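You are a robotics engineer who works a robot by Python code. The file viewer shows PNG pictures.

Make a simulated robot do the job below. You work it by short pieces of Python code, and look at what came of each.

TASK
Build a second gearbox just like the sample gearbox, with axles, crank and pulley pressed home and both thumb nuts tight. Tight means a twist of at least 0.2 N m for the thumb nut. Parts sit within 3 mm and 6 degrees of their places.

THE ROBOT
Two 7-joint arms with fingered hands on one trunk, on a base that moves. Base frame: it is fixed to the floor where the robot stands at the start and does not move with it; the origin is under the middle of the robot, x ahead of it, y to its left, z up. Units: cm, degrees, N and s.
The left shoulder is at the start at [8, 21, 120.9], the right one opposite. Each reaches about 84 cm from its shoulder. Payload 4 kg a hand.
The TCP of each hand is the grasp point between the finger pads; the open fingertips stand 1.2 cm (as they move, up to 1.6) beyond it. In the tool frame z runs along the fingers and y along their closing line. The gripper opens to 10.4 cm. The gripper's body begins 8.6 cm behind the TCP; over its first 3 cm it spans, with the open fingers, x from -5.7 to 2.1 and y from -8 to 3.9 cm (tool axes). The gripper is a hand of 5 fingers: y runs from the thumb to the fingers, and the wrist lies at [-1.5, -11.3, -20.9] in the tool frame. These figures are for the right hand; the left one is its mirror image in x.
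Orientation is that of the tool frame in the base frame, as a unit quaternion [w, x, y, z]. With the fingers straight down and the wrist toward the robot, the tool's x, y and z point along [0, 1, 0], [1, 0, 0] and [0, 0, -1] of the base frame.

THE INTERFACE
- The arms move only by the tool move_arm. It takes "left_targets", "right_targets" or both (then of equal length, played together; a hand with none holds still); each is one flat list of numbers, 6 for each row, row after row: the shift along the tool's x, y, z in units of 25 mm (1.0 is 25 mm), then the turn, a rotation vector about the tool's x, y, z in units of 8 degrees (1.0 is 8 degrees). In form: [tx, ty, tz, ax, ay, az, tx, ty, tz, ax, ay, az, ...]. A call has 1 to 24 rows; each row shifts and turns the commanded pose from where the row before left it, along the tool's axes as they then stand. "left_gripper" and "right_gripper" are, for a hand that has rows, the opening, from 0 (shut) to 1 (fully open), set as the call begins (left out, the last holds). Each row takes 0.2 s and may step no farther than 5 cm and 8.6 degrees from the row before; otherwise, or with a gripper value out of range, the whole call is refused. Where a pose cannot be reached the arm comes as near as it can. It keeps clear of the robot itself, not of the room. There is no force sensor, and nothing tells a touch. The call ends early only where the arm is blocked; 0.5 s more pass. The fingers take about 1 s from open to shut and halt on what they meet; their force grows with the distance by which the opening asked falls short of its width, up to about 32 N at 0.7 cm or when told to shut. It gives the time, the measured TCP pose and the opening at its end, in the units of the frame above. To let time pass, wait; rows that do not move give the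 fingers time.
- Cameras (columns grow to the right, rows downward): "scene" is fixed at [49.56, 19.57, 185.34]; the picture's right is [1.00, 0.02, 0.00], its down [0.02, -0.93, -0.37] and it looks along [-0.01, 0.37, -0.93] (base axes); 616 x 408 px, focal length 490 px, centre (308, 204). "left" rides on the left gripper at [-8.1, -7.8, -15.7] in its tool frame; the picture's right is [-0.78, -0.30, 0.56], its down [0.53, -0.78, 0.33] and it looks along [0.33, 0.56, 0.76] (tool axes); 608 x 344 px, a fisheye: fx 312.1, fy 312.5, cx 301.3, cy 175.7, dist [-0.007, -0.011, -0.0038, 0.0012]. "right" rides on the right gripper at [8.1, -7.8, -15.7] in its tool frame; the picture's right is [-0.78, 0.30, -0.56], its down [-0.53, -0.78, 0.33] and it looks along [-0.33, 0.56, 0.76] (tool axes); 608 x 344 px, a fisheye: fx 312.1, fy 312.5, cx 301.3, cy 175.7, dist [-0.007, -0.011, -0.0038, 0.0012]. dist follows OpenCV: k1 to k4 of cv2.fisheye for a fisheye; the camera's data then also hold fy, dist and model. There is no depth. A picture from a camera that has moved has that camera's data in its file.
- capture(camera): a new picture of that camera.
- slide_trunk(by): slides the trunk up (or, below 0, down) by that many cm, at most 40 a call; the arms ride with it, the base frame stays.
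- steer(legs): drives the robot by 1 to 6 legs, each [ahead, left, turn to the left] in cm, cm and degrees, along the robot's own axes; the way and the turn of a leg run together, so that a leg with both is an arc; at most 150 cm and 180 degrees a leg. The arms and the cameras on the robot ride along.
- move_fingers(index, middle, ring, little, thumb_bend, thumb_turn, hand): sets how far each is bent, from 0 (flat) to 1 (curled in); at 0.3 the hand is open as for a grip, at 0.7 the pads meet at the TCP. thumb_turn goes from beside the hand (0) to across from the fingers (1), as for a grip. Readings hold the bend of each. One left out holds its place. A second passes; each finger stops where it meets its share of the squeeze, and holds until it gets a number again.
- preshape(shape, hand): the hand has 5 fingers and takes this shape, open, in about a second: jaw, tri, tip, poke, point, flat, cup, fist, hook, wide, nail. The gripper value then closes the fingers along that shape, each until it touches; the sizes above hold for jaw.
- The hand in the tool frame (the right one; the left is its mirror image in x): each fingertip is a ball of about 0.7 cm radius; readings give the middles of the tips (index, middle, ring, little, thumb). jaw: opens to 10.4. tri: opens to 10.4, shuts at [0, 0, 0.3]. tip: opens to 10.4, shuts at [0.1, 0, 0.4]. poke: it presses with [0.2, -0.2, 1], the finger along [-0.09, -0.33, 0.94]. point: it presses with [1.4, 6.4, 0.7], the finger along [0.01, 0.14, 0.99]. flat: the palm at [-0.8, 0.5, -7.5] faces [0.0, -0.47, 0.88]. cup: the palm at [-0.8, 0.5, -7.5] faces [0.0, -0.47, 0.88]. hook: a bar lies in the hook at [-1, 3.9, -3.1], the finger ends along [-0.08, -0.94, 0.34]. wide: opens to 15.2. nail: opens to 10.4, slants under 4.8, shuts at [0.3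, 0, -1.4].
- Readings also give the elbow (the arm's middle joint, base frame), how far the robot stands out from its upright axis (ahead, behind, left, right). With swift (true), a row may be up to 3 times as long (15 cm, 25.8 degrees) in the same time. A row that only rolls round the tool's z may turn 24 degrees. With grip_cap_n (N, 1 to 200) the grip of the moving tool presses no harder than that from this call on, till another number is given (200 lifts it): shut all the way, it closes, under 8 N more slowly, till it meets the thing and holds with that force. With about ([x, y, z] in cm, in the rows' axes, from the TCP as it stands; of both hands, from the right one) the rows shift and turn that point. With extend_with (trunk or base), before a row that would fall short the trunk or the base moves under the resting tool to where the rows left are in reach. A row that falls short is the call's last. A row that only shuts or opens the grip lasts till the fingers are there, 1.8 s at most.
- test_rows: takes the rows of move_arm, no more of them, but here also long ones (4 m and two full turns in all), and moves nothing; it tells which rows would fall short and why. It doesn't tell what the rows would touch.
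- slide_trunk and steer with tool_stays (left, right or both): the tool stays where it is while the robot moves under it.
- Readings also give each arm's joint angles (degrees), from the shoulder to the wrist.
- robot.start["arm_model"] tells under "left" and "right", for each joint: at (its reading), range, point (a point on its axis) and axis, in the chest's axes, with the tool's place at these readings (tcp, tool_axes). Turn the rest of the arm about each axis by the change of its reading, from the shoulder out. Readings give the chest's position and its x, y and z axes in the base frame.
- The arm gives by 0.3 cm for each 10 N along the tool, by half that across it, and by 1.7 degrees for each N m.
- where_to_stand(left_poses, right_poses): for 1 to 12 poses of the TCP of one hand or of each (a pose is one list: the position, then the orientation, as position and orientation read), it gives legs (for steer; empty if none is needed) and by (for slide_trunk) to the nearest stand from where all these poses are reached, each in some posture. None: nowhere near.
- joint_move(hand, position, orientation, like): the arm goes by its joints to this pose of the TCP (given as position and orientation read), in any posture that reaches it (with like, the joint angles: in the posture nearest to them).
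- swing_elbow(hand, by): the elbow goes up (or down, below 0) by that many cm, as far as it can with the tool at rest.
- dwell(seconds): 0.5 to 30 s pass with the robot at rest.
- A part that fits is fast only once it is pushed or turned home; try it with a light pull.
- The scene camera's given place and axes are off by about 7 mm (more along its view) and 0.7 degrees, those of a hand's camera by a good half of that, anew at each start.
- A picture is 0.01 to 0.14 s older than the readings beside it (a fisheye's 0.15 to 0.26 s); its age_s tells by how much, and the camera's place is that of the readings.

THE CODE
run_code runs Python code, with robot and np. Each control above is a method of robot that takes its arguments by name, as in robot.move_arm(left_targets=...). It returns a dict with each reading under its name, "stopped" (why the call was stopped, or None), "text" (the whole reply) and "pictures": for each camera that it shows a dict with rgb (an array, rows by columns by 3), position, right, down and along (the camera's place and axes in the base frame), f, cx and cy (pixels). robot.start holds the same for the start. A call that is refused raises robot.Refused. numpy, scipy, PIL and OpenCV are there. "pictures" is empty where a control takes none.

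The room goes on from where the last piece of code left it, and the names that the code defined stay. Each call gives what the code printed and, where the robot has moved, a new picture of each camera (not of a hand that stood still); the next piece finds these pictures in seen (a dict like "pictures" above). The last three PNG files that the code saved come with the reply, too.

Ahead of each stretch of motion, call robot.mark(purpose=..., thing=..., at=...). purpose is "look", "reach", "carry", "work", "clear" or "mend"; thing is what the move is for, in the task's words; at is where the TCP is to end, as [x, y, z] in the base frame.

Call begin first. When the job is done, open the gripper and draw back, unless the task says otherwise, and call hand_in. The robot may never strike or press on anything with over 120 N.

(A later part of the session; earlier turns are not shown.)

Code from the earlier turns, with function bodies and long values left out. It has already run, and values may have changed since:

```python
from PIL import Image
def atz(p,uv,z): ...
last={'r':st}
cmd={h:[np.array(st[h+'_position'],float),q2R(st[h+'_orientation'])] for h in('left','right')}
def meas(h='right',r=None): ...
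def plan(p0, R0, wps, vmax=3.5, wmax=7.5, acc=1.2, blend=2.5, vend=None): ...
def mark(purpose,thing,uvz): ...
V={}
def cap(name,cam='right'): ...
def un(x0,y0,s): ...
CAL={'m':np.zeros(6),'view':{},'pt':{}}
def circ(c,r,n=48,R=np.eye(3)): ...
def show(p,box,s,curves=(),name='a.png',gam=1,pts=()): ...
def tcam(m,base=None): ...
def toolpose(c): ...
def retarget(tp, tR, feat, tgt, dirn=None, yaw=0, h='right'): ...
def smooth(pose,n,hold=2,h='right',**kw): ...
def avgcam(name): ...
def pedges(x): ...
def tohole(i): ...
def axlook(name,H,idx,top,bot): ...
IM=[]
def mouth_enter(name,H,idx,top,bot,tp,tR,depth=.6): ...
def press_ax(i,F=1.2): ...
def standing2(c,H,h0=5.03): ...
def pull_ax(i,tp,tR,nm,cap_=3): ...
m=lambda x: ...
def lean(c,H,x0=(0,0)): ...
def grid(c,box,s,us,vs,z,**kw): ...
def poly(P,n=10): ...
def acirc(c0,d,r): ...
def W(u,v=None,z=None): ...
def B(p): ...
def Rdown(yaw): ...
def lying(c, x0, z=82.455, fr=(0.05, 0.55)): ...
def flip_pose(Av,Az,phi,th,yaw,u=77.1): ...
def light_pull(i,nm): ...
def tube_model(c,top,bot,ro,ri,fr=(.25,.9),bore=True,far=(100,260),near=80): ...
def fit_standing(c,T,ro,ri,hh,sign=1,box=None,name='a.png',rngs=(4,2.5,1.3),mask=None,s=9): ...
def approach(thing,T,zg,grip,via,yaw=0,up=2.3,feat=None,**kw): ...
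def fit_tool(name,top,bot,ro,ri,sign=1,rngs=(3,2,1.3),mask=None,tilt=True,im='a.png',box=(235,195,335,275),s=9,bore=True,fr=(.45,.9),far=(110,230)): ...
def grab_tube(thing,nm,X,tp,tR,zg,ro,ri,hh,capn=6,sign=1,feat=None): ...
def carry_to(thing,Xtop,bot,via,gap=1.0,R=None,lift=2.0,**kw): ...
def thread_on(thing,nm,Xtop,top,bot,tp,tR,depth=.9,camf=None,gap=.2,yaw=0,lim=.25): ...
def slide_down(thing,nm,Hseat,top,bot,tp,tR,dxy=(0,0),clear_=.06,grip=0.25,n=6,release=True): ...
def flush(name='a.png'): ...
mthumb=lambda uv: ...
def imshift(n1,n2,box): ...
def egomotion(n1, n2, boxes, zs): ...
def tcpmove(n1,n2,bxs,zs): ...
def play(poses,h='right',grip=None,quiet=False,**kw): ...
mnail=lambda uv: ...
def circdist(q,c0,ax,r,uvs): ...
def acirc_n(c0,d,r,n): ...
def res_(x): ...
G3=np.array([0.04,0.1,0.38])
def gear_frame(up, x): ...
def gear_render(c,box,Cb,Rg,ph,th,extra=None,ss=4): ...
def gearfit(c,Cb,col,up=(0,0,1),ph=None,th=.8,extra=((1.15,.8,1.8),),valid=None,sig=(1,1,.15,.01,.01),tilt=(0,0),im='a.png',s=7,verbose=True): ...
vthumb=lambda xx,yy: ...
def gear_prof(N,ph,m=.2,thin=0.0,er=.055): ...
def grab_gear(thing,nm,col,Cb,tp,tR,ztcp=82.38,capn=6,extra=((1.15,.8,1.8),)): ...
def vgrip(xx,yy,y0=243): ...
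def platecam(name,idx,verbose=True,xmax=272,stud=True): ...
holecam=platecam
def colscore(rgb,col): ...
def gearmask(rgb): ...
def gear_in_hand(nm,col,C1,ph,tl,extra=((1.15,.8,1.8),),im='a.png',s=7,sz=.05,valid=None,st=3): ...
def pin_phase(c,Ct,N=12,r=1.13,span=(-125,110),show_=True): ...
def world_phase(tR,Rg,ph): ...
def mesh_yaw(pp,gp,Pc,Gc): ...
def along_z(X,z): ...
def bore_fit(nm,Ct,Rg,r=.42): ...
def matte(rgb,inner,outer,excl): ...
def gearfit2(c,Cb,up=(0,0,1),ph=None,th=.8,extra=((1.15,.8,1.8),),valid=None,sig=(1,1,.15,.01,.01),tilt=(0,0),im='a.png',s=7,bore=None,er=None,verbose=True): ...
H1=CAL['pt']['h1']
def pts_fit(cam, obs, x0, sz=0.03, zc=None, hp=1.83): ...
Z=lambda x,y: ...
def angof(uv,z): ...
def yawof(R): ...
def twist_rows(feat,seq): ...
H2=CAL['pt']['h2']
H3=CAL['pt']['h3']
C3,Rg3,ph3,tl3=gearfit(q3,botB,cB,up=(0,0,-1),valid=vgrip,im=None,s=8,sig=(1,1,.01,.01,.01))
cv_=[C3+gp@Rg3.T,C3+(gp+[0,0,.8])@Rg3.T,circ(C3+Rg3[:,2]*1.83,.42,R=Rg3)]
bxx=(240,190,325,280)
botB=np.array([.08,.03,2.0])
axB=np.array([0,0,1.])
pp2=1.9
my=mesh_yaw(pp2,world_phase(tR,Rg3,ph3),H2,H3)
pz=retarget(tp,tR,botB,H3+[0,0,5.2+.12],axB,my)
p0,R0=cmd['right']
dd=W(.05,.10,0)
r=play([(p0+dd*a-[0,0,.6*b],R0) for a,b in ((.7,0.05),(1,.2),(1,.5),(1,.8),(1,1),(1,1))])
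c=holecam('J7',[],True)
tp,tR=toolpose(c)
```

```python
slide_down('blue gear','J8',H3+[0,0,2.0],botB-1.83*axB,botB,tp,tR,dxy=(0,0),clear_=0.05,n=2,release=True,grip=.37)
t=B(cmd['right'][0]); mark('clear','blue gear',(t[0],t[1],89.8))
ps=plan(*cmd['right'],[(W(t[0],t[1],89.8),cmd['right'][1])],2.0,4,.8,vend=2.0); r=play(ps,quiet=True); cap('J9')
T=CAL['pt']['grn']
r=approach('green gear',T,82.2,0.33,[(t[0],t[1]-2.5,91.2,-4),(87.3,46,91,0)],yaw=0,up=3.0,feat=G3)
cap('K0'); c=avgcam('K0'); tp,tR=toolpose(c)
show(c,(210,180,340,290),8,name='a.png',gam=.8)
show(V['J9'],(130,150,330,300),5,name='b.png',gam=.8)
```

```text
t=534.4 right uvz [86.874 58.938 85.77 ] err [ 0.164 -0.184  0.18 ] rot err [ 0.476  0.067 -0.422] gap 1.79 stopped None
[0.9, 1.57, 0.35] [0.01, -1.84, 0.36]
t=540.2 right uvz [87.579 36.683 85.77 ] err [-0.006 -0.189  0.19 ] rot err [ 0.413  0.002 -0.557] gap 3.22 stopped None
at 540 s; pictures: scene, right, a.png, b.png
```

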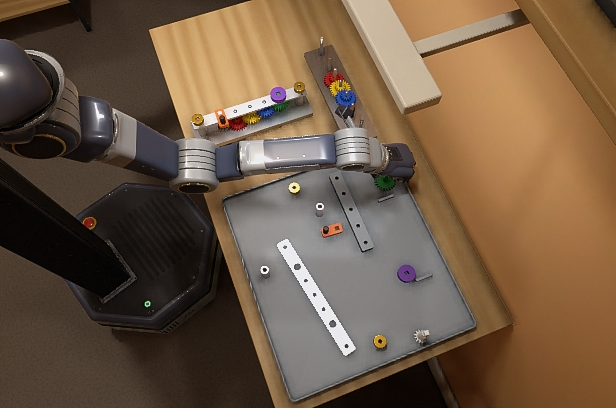

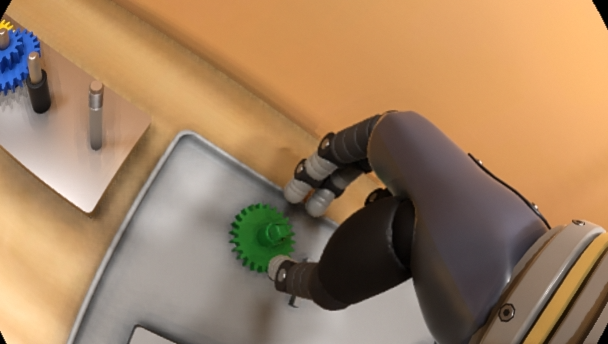

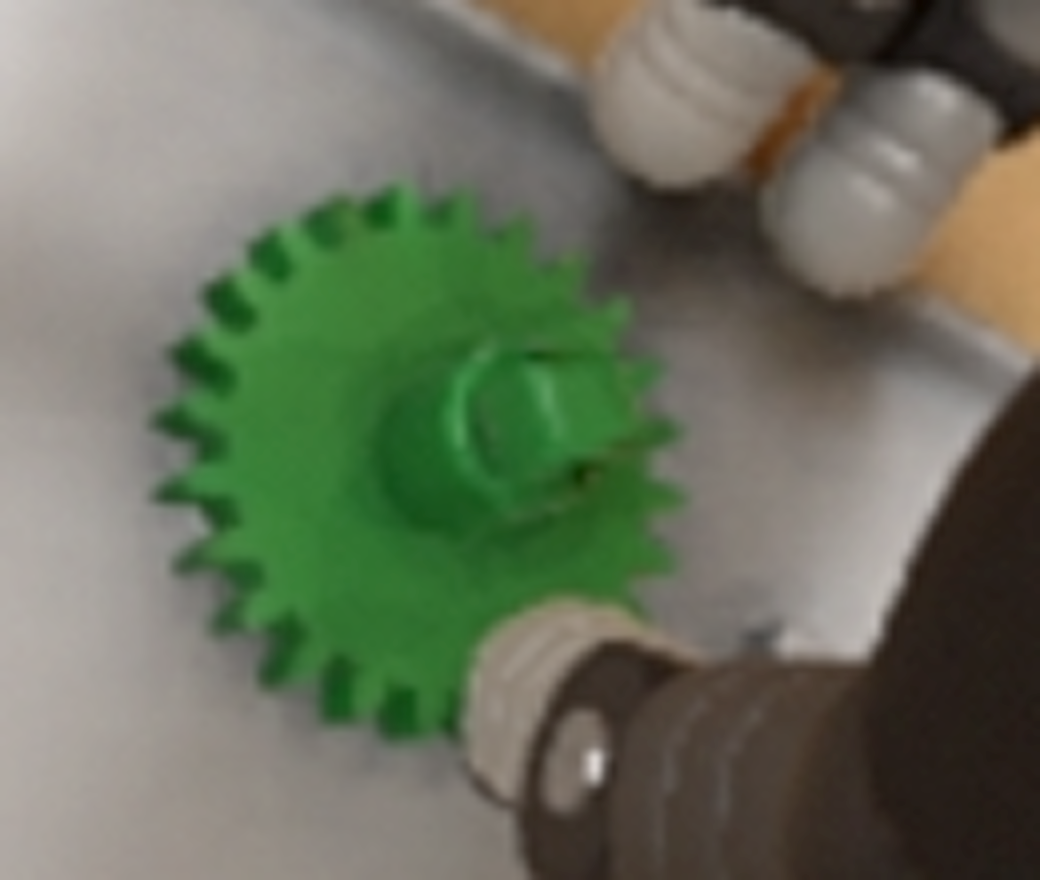

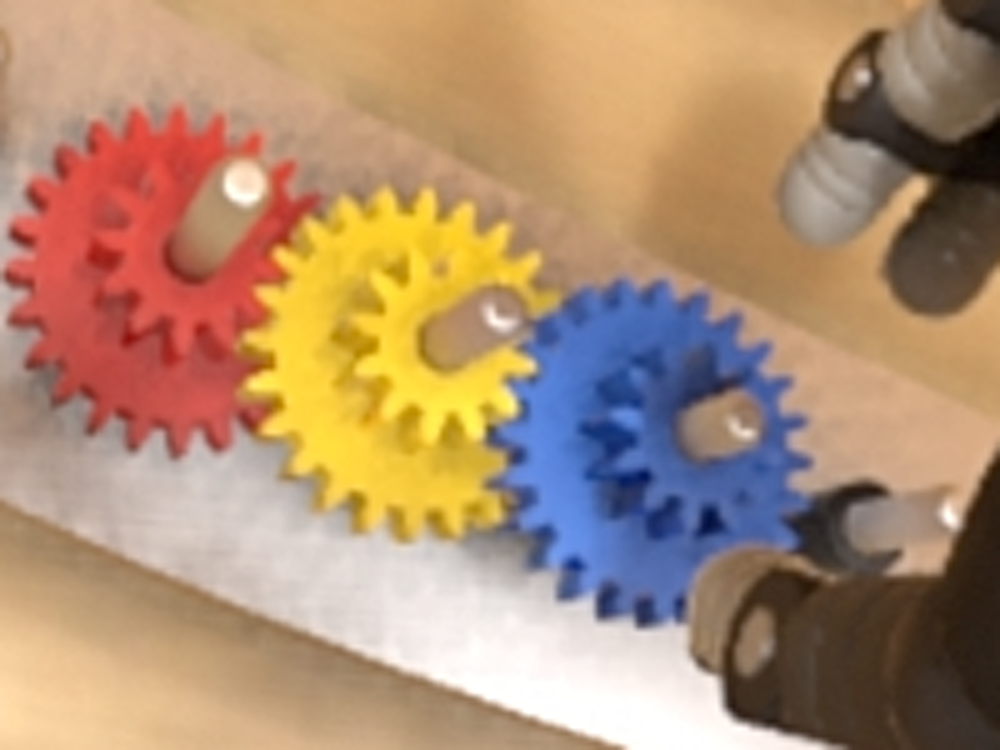

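```python
cG='grn'
Cb,Rg,ph,tl=gearfit(c,np.r_[T[:2],80.52],cG,valid=vthumb,im=None,sig=(1,1,.01,.01,.01),extra=((.7,.8,2.2),(.5,2.2,3.2))); IM.clear()
print(B(Cb-T))
def sq(C,a,ph,R=np.eye(3)):
    t=np.radians(ph+45+90*np.arange(5)); return C+(a/np.sqrt(2)*np.c_[np.cos(t),np.sin(t),0*t])@R.T
U=un(210,180,8)
pts=[(530,368),(618,350),(643,432),(555,455)]
for z in (3.2,3.3,3.4):
    P=np.array([np.ravel(atz(c,np.array(U(*p_)),Cb[2]+z)) for p_ in pts]); print(z,B(P.mean(0)-Cb),np.linalg.norm(P-np.roll(P,1,0),axis=1),[np.degrees(np.arctan2(*(p_-P.mean(0))[1::-1]))%90-45 for p_ in P])
show(c,(240,205,305,265),16,[circ(Cb+[0,0,.8],.72),circ(Cb+[0,0,2.3],.72),sq(Cb+[0,0,3.3],.9,ph)],name='a.png',gam=.8)
```

```text
gear bottom [87.951 36.745 80.529] tilt [ 0. -0.] phase 10.0 rms 0.062
[ 0.096  0.032 -3.256]
3.2 [ 0.074 -0.061  3.2  ] [0.747 0.886 0.725 0.896] [np.float64(-23.16537048293776), np.float64(-33.72886296743369), np.float64(-21.967147421255405), np.float64(-33.180696846971756)]
3.3 [ 0.028 -0.017  3.3  ] [0.743 0.881 0.72  0.891] [np.float64(-23.165370482936467), np.float64(-33.72886296743446), np.float64(-21.967147421256826), np.float64(-33.18069684697048)]
3.4 [-0.018  0.027  3.4  ] [0.739 0.876 0.716 0.886] [np.float64(-23.165370482936183), np.float64(-33.72886296743381), np.float64(-21.967147421256612), np.float64(-33.18069684697164)]
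at 540 s; pictures: a.png
```

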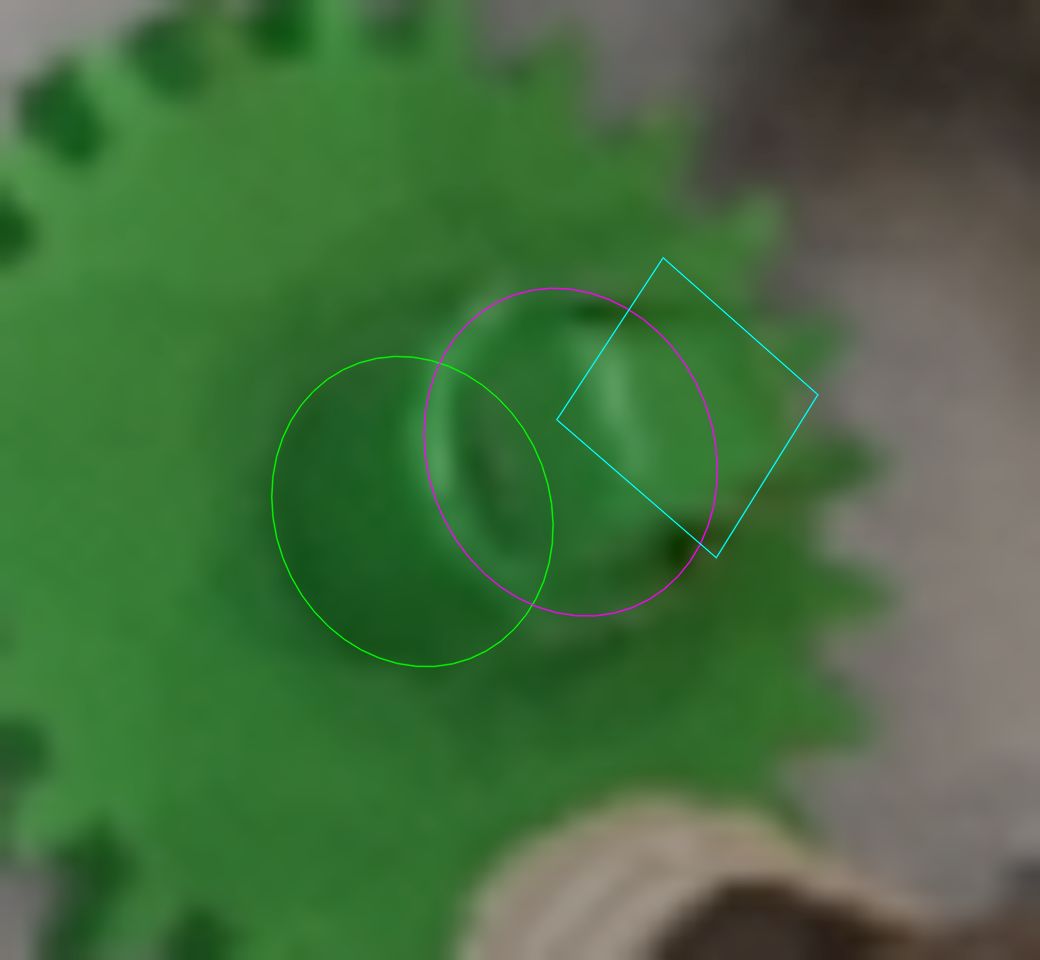

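```python
exG=((.7,.8,2.2),(.45,2.2,3.2)); sqG=-27.5-ph
C1,Rg,ph,tl=grab_gear('green gear','K1',cG,Cb,tp,tR,ztcp=82.78,extra=exG)
print(C1,ph,tl)
c9=holecam('J9',[],True); print(pin_phase(c9,H3+[0,0,3.83]),pin_phase(c9,H3+[0,0,2.8],N=24,r=2.4,span=(-100,60)))
```

```text
t=541.7 right uvz [87.843 36.642 82.62 ] err [-0.041 -0.262  0.035] rot err [ 0.413  0.002 -0.557] gap 3.22 stopped None
gear bottom [ 0.139 -0.011  1.881] tilt [-0. -0.] phase 3.7 rms 0.038
t=543.8 right uvz [87.83  36.636 82.62 ] err [-0.054 -0.268  0.035] rot err [ 0.413  0.002 -0.557] gap 0.44 stopped None
[[0.92, 0.46, 0.31], [-0.74, 1.19, 0.3], [-2.52, -0.67, -6.3], [-3.65, -0.81, -6.76], [-0.03, -1.07, 0.33]]
gear bottom [-0.07   0.017  1.89 ] tilt [0. 0.] phase 5.2 rms 0.252
[-0.07   0.017  1.89 ] 5.193864470922106 [0. 0.]
platecam J9 [-0.236  0.33   0.591 -0.201 -0.025 -0.058] med 0.12 n 51
(np.float64(12.151956827481449), np.float64(11.396500639001445)) (np.float64(0.1689428247176775), np.float64(19.200334040676648))
at 544 s; pictures: scene, right, a.png
```

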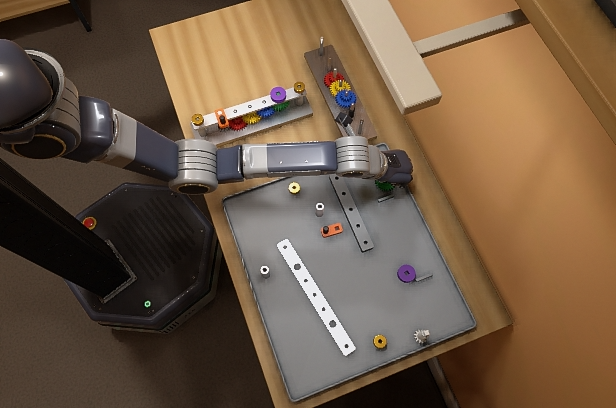

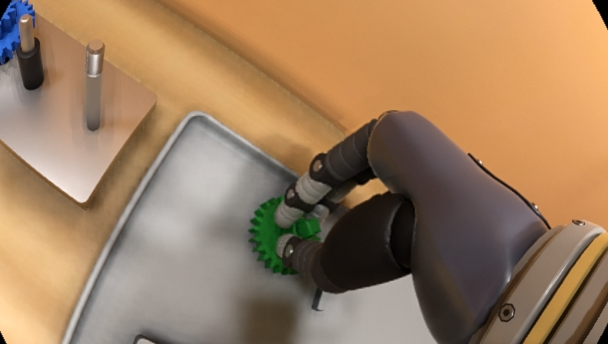

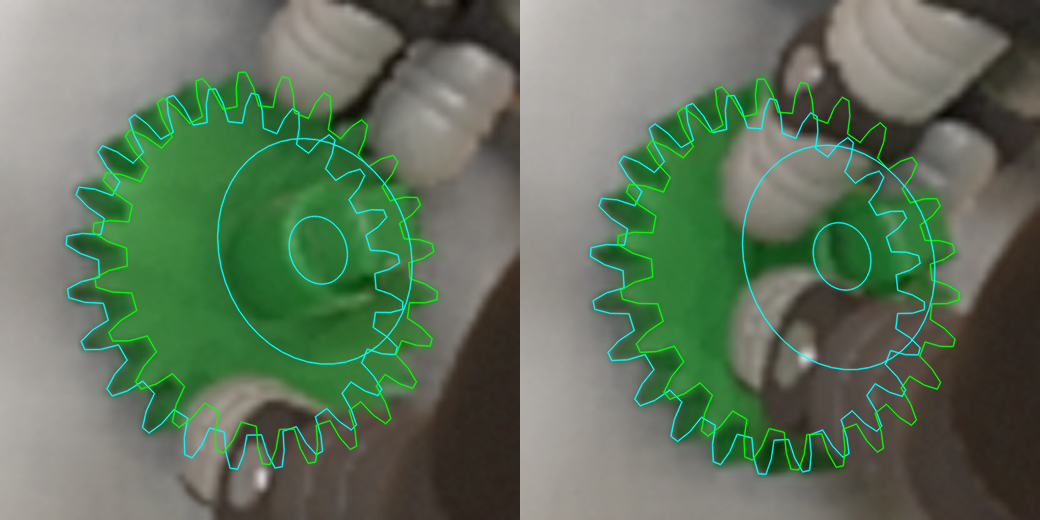

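```python
vG=lambda xx,yy:(xx<274)|((yy>268)&(xx<296))|((yy>226)&(yy<236)&(xx>312)&(xx<322)&False)
q=tcam(CAL['m'],V['K1'])
CG,RgG,phG,tl=gearfit(q,np.r_[-.15,0,2.1],cG,up=(0,0,-1),valid=vG,im=None,s=8,sig=(1,1,.01,.01,.01),extra=exG); IM.clear()
gp=gear_prof(24,phG,er=0.02); gp=np.r_[gp,gp[:1]]
cvG=[CG+gp@RgG.T,CG+(gp+[0,0,.8])@RgG.T,circ(CG+RgG[:,2]*2.25,.72,R=RgG),sq(CG+RgG[:,2]*3.3,.9,phG+22.5,RgG)]
bxx=(240,188,330,285)
Image.fromarray(np.hstack([show(q,bxx,8,cc,name=None,gam=.7) for cc in (cvG,[])])).save('a.png')
tpn,tRn=meas(); print(world_phase(tRn,RgG,phG))
for nm in ('J8r','J9'):
    c9=holecam(nm,[],True); print(pin_phase(c9,H3+[0,0,3.83]),pin_phase(c9,H3+[0,0,2.8],N=24,r=2.4,span=(-100,60)))
```

```text
gear bottom [-0.139  0.081  2.095] tilt [0. 0.] phase 5.2 rms 0.062
116.65882645374674
platecam J8r [ 0.018 -0.008 -0.041 -0.025  0.034  0.057] med 0.10 n 54
(np.float64(4.1200823468383865), np.float64(12.821872538072595)) (np.float64(10.581806919583558), np.float64(4.60172620206605))
platecam J9 [-0.236  0.33   0.591 -0.201 -0.025 -0.058] med 0.12 n 51
(np.float64(12.151956827481449), np.float64(11.396500639001445)) (np.float64(0.1689428247176775), np.float64(19.200334040676648))
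at 544 s; pictures: a.png
```

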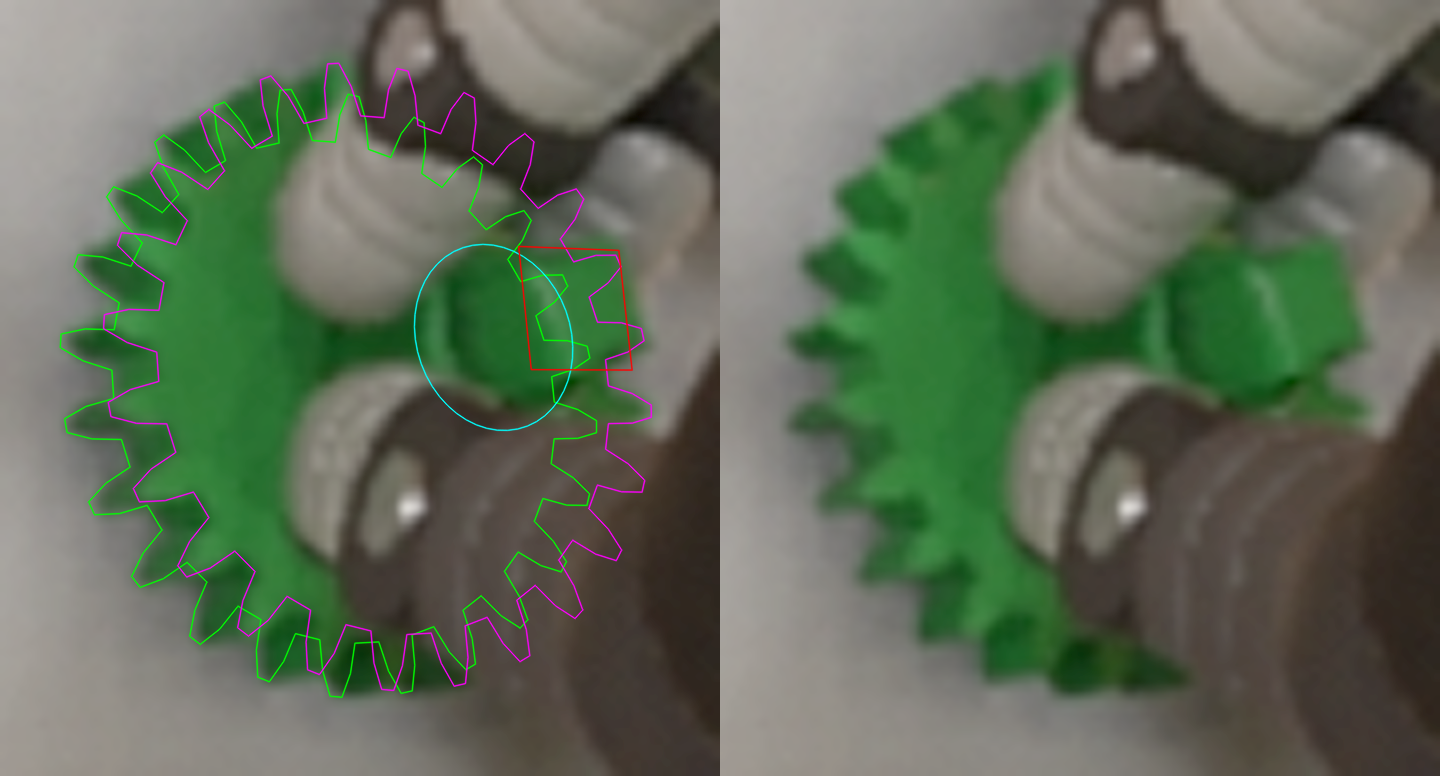

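```python
H4=CAL['pt']['h4']; pp3=3.0
my=mesh_yaw(pp3,world_phase(tRn,RgG,phG),H3,H4); print(my)
botG=np.array([-.16,.09,2.1])
carry_to('green gear',H4+[0,0,5.2],botG,[(87.6,41,91.6,my/2),(87,51,92,my)],gap=.65,R=Rdown(my),lift=2.0)
cap('K2'); c=holecam('K2',[],True); tp,tR=toolpose(c)
print(B(tp+tR@botG-H4-[0,0,5.2]),B(tR[:,2]))
print(pin_phase(c,H3+[0,0,3.83]),pin_phase(c,H3+[0,0,2.8],N=24,r=2.4,span=(-100,60)))
Image.fromarray(np.hstack([show(tcam(CAL['m'],V[n_]),bxx,8,cvG[:2],name=None,gam=.7) for n_ in ('K1','K2')])).save('a.png')
show(c,(20,100,330,290),4.5,[circ(H2+[0,0,5.08],.397),circ(H3+[0,0,5.08],.397),circ(H4+[0,0,5.08],.397),circ(tp+tR@botG,.42)],name='b.png',gam=.8)
```

```text
-2.119168499653668
t=547.3 right uvz [86.614 55.624 89.81 ] err [-0.029 -0.14   0.063] rot err [ 0.125 -0.192 -0.344] gap 0.21 stopped None
[0.92, 0.46, 0.31] [0.03, -1.19, 0.4]
platecam K2 [ 0.046 -0.009  0.011  0.015  0.07   0.012] med 0.09 n 54
[-0.176 -0.022  0.786] [ 0.003  0.001 -1.   ]
(np.float64(1.7600517874652468), np.float64(29.62937587059552)) (np.float64(9.230201115617728), np.float64(12.885872559034702))
at 547 s; pictures: scene, right, a.png, b.png
```

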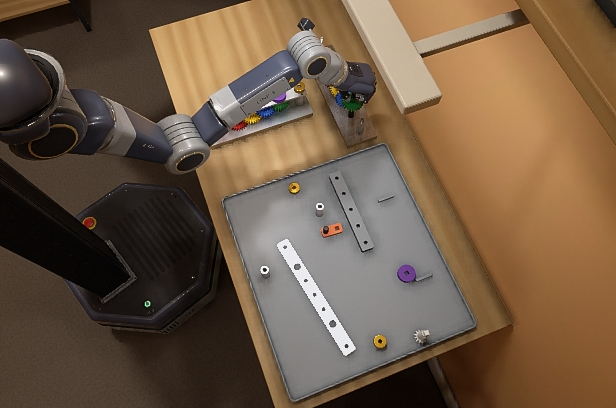

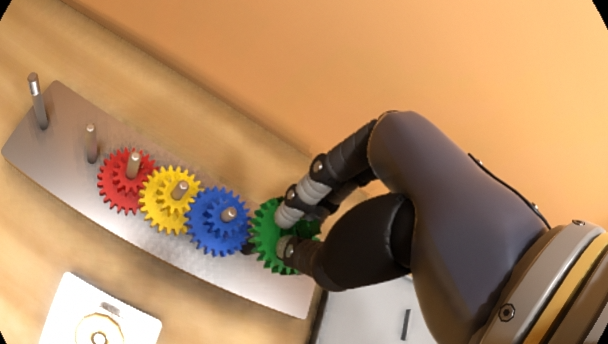

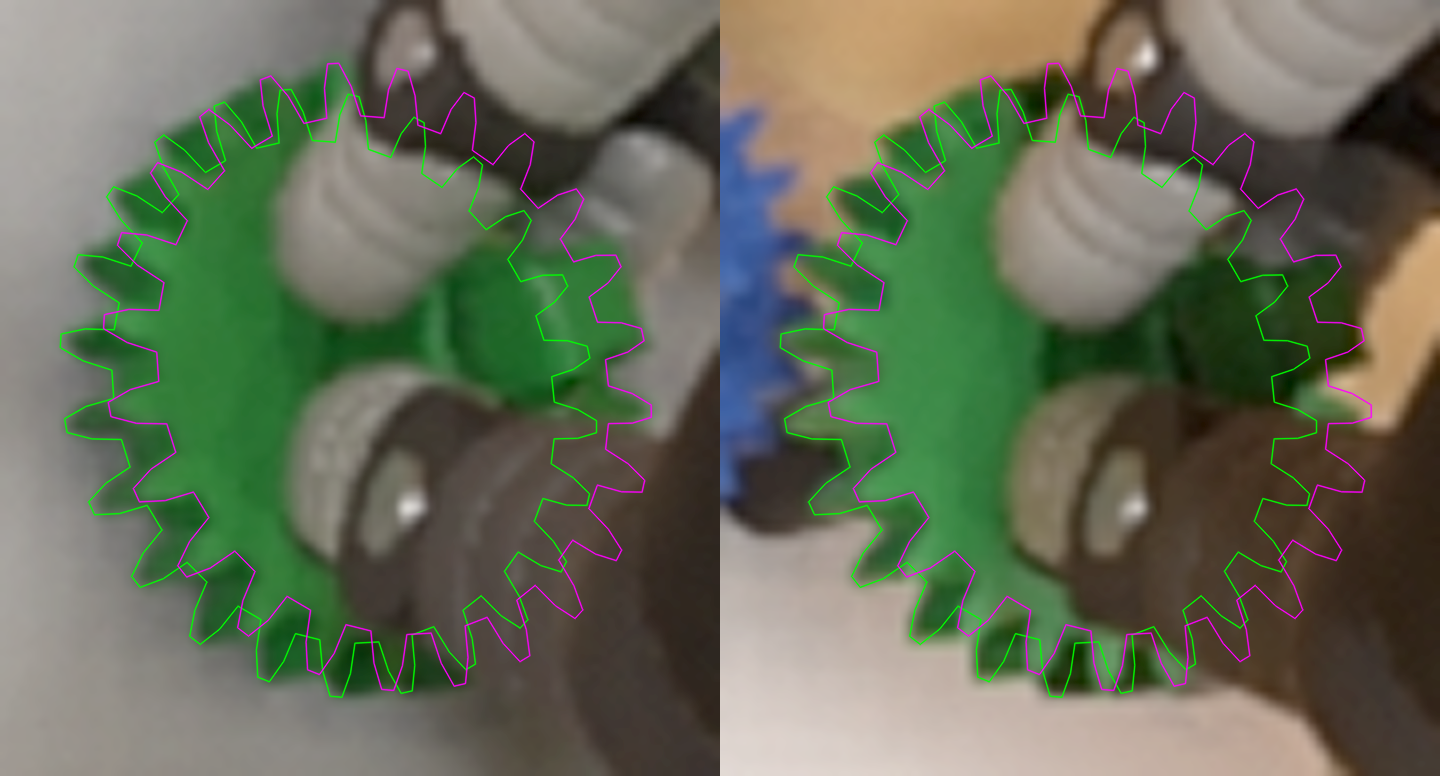

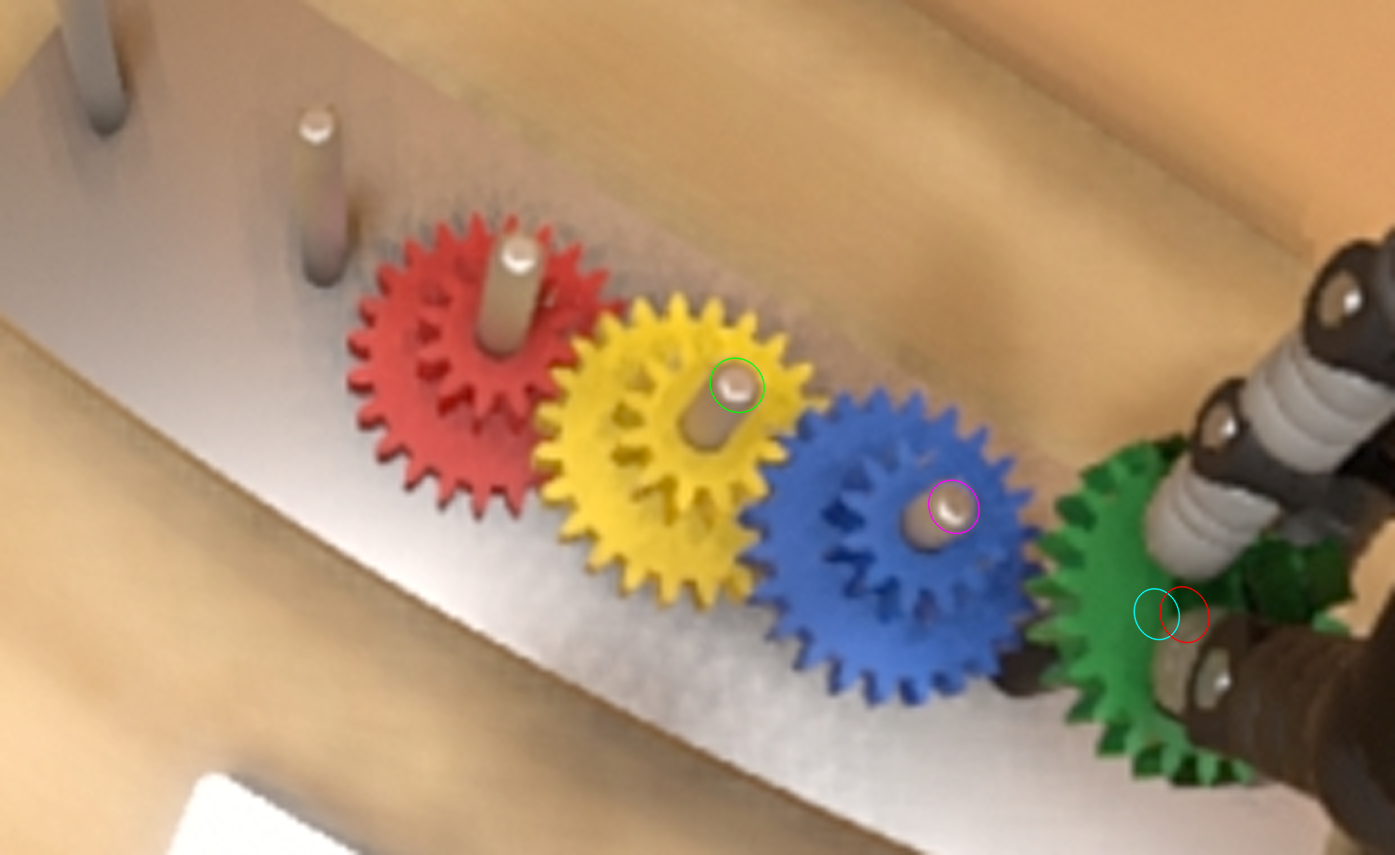

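```python
print(last['r']['right_fingertips'])
q=tcam(CAL['m'],V['K2'])
for st in (.01,3):
    out=gearfit(q,CG,cG,up=(0,0,-1),valid=vG,im=None,s=8,sig=(1,1,.01,st,st),extra=exG); IM.clear()
a=show(tcam(CAL['m'],V['K1']),(285,205,330,255),14,cvG[2:3]+[sq(CG+RgG[:,2]*3.4,.9,phG+37.5,RgG)],name=None,gam=.75)
b=show(q,(285,205,330,255),14,cvG[2:3]+[sq(CG+RgG[:,2]*3.4,.9,phG+37.5,RgG)],name=None,gam=.45)
Image.fromarray(np.hstack([a,b])).save('a.png')
for bx_ in ((246,215,270,240),(248,238,272,262),(262,258,290,276),(255,195,280,215)):
    try: print(bx_,imshift('K1','K2',bx_))
    except Exception as e: print('x')
```

```text
[[0.92, 0.46, 0.31], [-0.85, 1.11, 0.39], [-2.52, -0.49, -6.44], [-3.73, -0.59, -7.06], [0.03, -1.19, 0.4]]
gear bottom [-0.185  0.112  2.095] tilt [-0.  0.] phase 4.7 rms 0.259
gear bottom [-0.179  0.147  2.096] tilt [-2.138  0.459] phase 5.5 rms 0.258
x
(248, 238, 272, 262) [1.37 2.6 ]
(262, 258, 290, 276) [-0.371  0.038]
(255, 195, 280, 215) [0.375 0.201]
at 547 s; pictures: a.png
```

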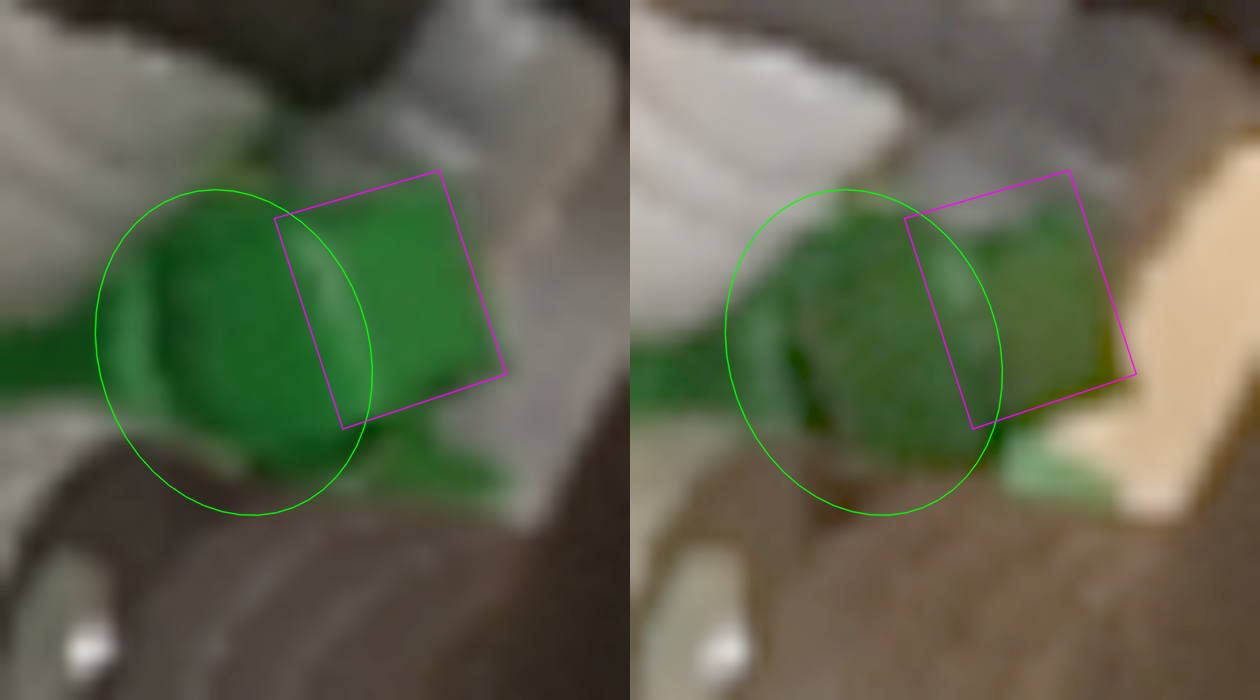

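```python
botG=np.array([-.18,.11,2.1]); axG=np.array([.02,.026,1.]); axG/=np.linalg.norm(axG); pp3=1.8; phG=5.1
my=mesh_yaw(pp3,world_phase(tR,RgG,phG),H3,H4); print(my)
pz=retarget(tp,tR,botG,H4+[0,0,5.2+.12],axG,my); mark('carry','green gear',B(pz[0])); r=smooth(pz,4,hold=1); print(r['right_fingertips'])
cap('K3'); c=holecam('K3',[],True); tp,tR=toolpose(c); print(B(tp+tR@botG-H4-[0,0,5.2]),B(tR@axG),mesh_yaw(pp3,world_phase(tR,RgG,phG),H3,H4))
show(tcam(CAL['m'],V['K3']),bxx,8,cvG[:2],gam=.7)
```

```text
0.5626845450101641
t=548.4 right uvz [87.124 55.526 89.34 ] err [ 0.266 -0.323  0.262] rot err [ 0.419  0.002 -0.089] gap 0.21 stopped None
[[0.92, 0.46, 0.31], [-0.85, 1.11, 0.39], [-2.52, -0.49, -6.44], [-3.73, -0.59, -7.06], [0.03, -1.19, 0.4]]
platecam K3 [ 0.001  0.011 -0.035 -0.111  0.01   0.256] med 0.09 n 50
[ 0.109 -0.063  0.241] [-0.003  0.008 -1.   ] -0.05714091661329945
at 548 s; pictures: scene, right, a.png
```

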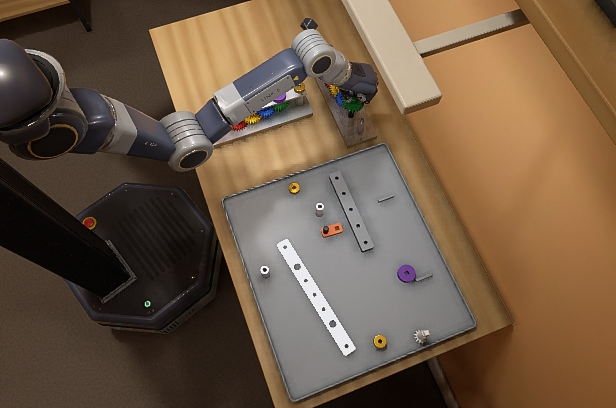

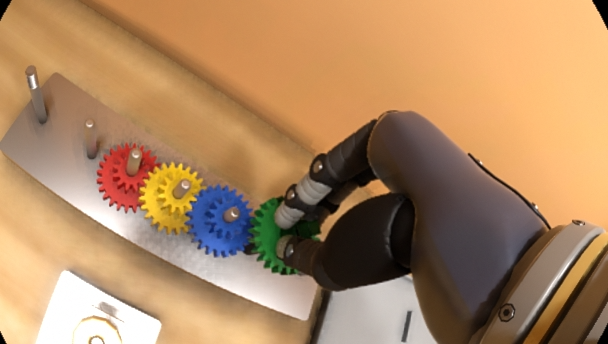

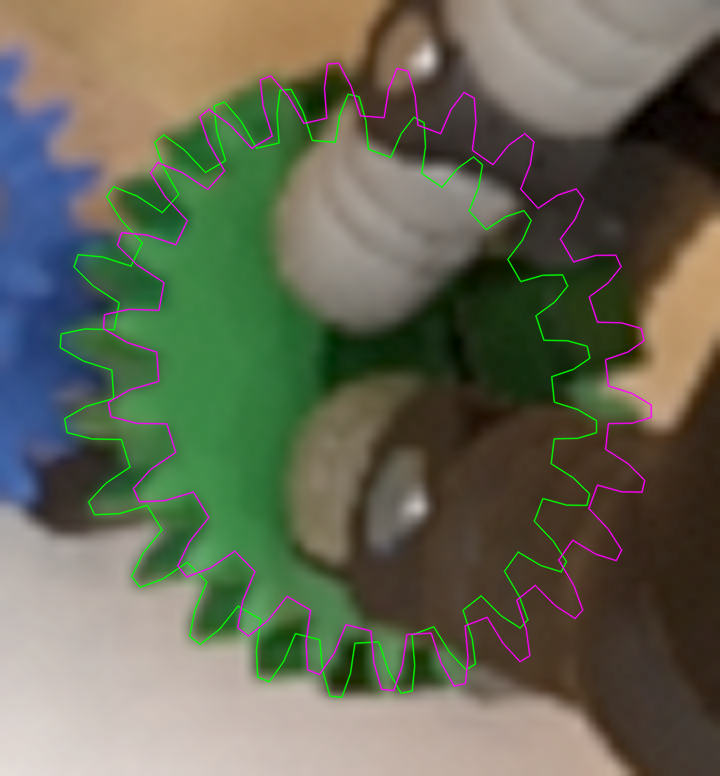

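```python
cap('K3'); c=holecam('K3',[],True); tp,tR=toolpose(c); off=tp+tR@botG-H4-[0,0,5.2]; print(B(off))
p0,R0=cmd['right']; dd=np.r_[-off[:2]*.9,0]+W(0,.02,0); dz=off[2]+.35
mark('carry','green gear',B(p0+dd-[0,0,dz]))
r=play([(p0+dd*a-[0,0,dz*b],R0) for a,b in ((.7,0.05),(1,.2),(1,.5),(1,.8),(1,1),(1,1))]); print(r['right_fingertips'])
cap('K4'); c=holecam('K4',[],True); tp,tR=toolpose(c); print('in',B(tp+tR@botG-(H4+[0,0,5.2])))
show(tcam(CAL['m'],V['K4']),bxx,8,cvG[:2],gam=.7)
```

```text
platecam K3 [ 0.005  0.011 -0.04  -0.107  0.015  0.25 ] med 0.09 n 52
[ 0.11  -0.065  0.249]
t=549.7 right uvz [86.939 55.601 88.51 ] err [ 0.18  -0.327  0.031] rot err [ 0.419  0.002 -0.089] gap 0.14 stopped None
[[0.92, 0.42, 0.46], [-0.85, 1.11, 0.39], [-2.52, -0.49, -6.44], [-3.73, -0.59, -7.06], [0.03, -1.19, 0.4]]
platecam K4 [ 0.03   0.046 -0.138 -0.069  0.007  0.066] med 0.09 n 51
in [-0.062  0.003 -0.413]
at 550 s; pictures: scene, right, a.png
```

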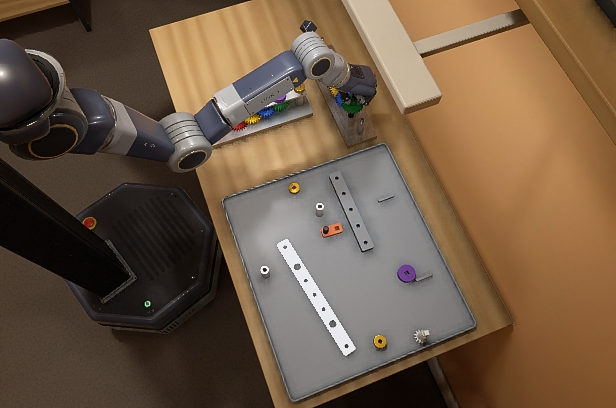

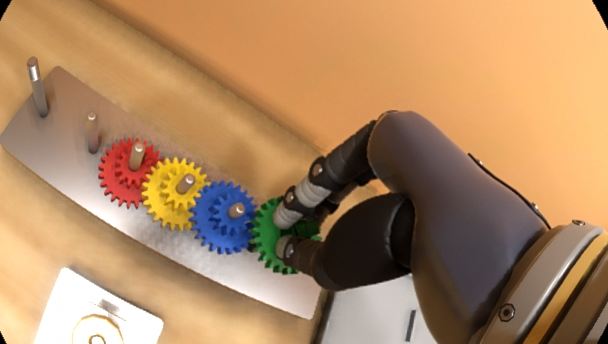

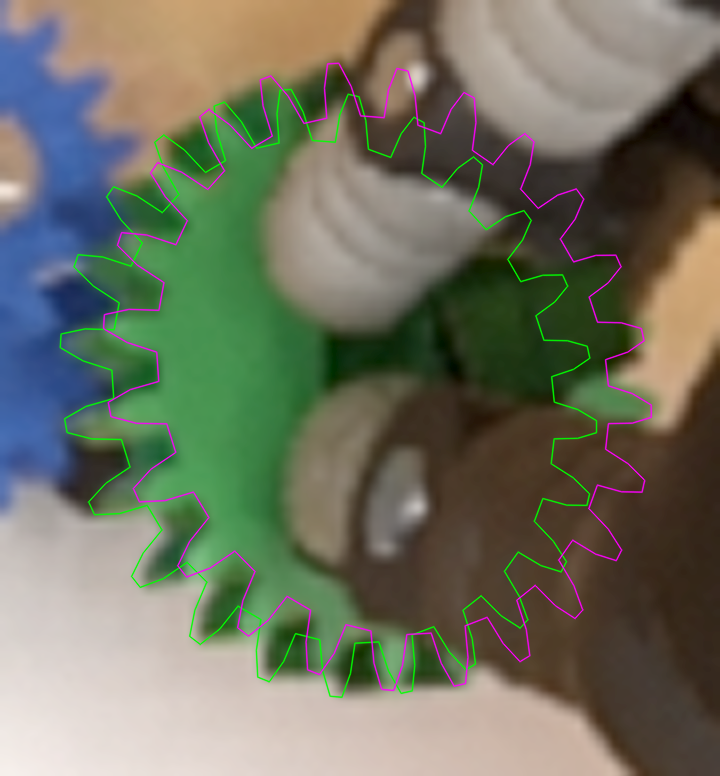

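```python
slide_down('green gear','K5',H4+[0,0,3.55],botG-1.83*axG,botG,tp,tR,dxy=(.03,0),clear_=0,n=5,release=False)
cap('K5'); c=holecam('K5',[],True); tp,tR=toolpose(c); print('in',B(tp+tR@botG-H4),B(tR@axG))
print(pin_phase(c,H3+[0,0,3.83]),mesh_yaw(pp3,world_phase(tR,RgG,phG),H3,H4))
show(c,(200,175,328,282),8,[],gam=.75)
show(tcam(CAL['m'],V['K5']),bxx,8,cvG[:2],gam=.7,name='b.png')
```

```text
t=551.0 right uvz [86.861 55.621 87.68 ] err [ 0.072 -0.306  0.438] rot err [ 0.446 -0.253 -0.247] gap 0.14 stopped None
[0.92, 0.42, 0.46] [0.03, -1.19, 0.4]
platecam K5 [-0.045  0.029 -0.001 -0.064 -0.027  0.014] med 0.09 n 51
in [-0.012 -0.026  3.758] [ 0.     0.006 -1.   ]
(np.float64(2.4559596291185337), np.float64(30.24818351416701)) -0.18184989888855085
at 551 s; pictures: scene, right, a.png, b.png
```

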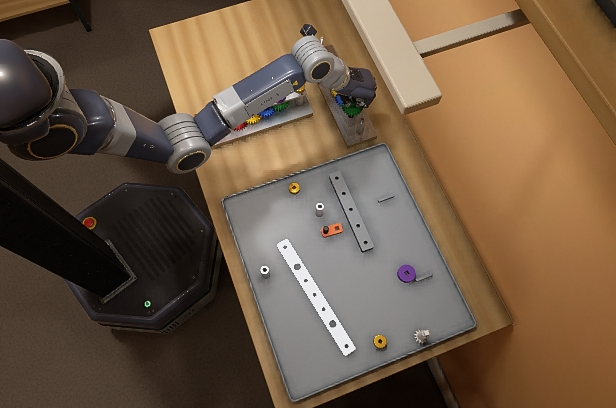

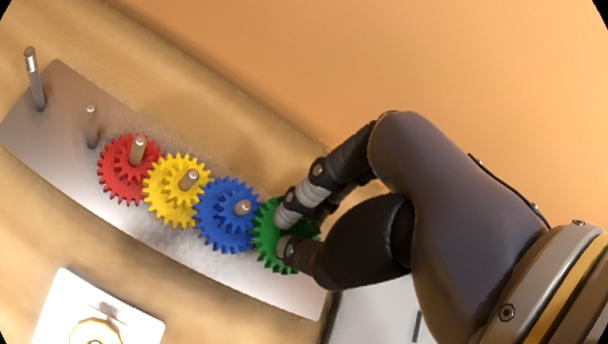

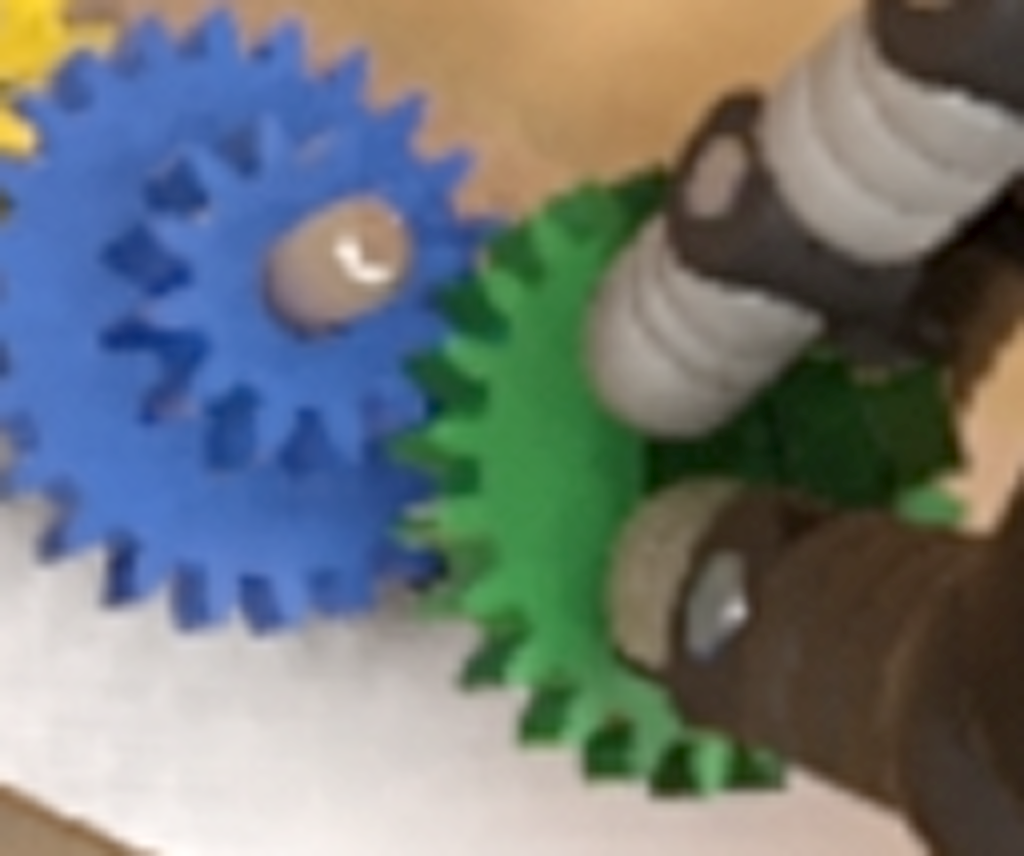

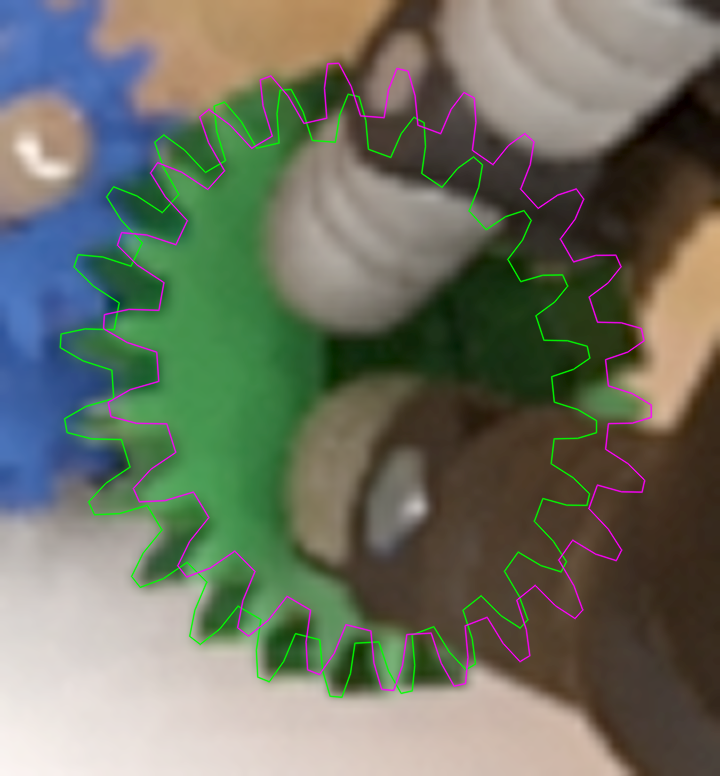

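```python
ps=twist_rows(botG,[(1.2,0,-.02,.06),(2.6,0,-.04,.06),(3.8,0,-.05,0),(4.4,0,-.05,-.05),(4.4,0,-.05,-.05)])
mark('work','green gear',B(ps[-1][0])); r=play(ps)
cap('K6'); c=holecam('K6',[],True); tp,tR=toolpose(c); print('in',B(tp+tR@botG-H4),B(tR@axG))
print(pin_phase(c,H3+[0,0,3.83]))
show(c,(200,175,328,282),8,[],gam=.75)
```

```text
t=552.1 right uvz [86.857 55.612 87.63 ] err [ 0.085 -0.261  0.438] rot err [ 0.105 -0.201 -0.254] gap 0.21 stopped None
platecam K6 [-0.003  0.014  0.068 -0.263  0.073  0.644] med 0.11 n 53
in [ 0.012 -0.099  3.643] [-0.001  0.004 -1.   ]
(np.float64(1.9280917017738048), np.float64(24.865682605154863))
at 552 s; pictures: scene, right, a.png
```

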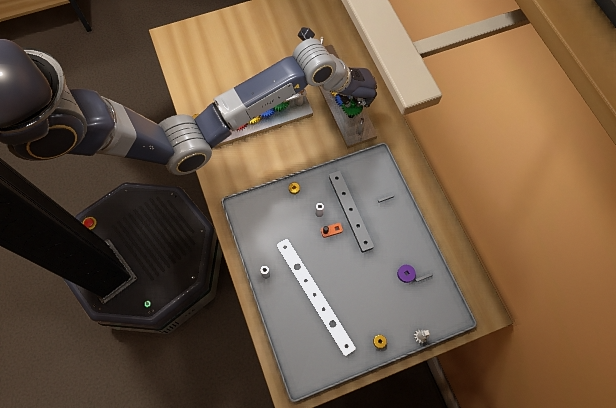

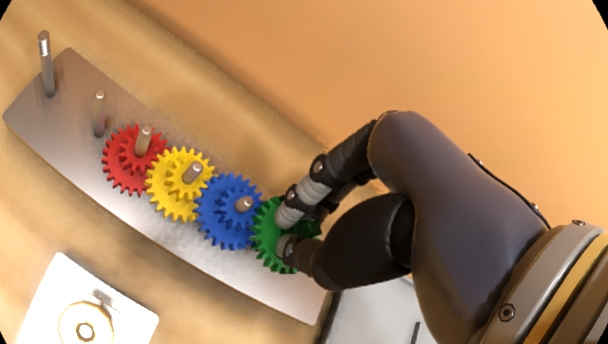

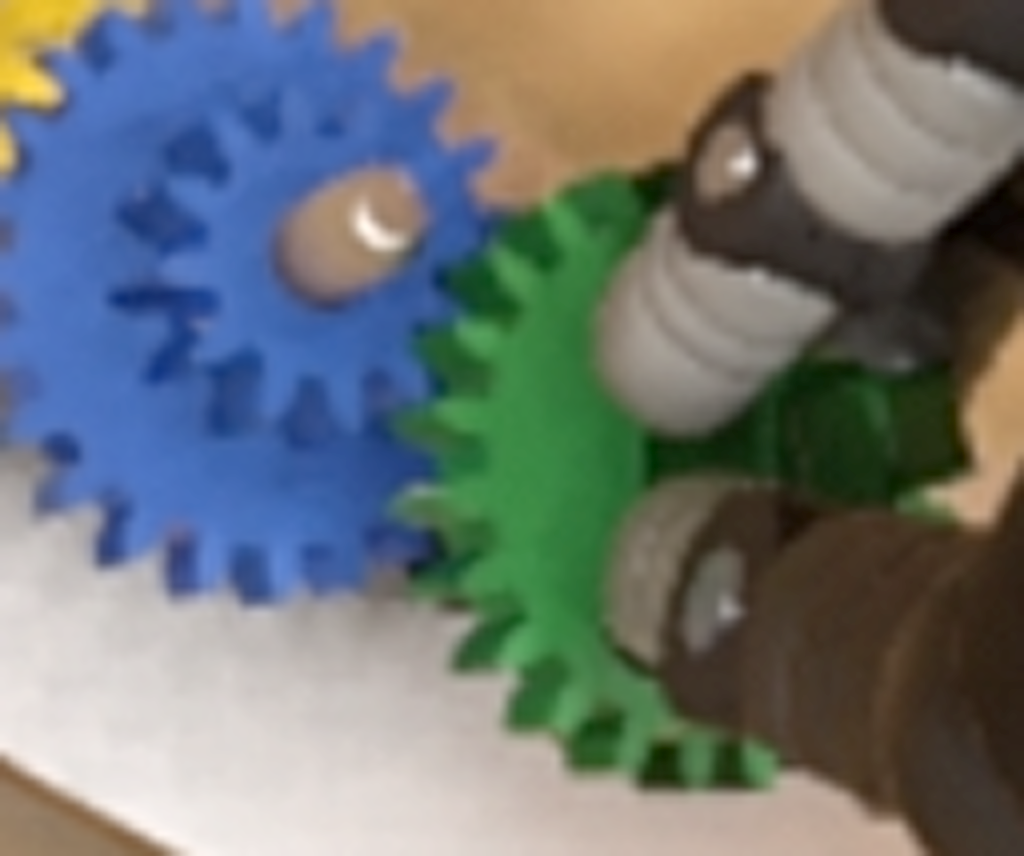

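```python
cap('K6'); c=holecam('K6',[],True); tp,tR=toolpose(c); print('in',B(tp+tR@botG-H4))
pb=pin_phase(c,H3+[0,0,3.83]); pg=pin_phase(c,H4+[0,0,4.63],N=24,r=2.4,span=(-60,60)); print(pb,pg,mesh_yaw(pb[0],pg[0],H3,H4))
g1=gear_prof(12,pb[0],er=0.0); g1=np.r_[g1,g1[:1]]; g2=gear_prof(24,pg[0],er=0.0); g2=np.r_[g2,g2[:1]]
show(c,(215,178,305,282),10,[H3+[0,0,3.83]+g1,H4+[0,0,4.63]+g2,H4+[0,0,3.83]+g2],gam=.75)
```

```text
platecam K6 [-0.011  0.012  0.082 -0.27   0.059  0.655] med 0.11 n 54
in [ 0.014 -0.094  3.625]
(np.float64(1.769880853245824), np.float64(27.34151756490226)) (np.float64(12.382050626051711), np.float64(33.935961299778064)) -2.227333098581539
at 552 s; pictures: a.png
```

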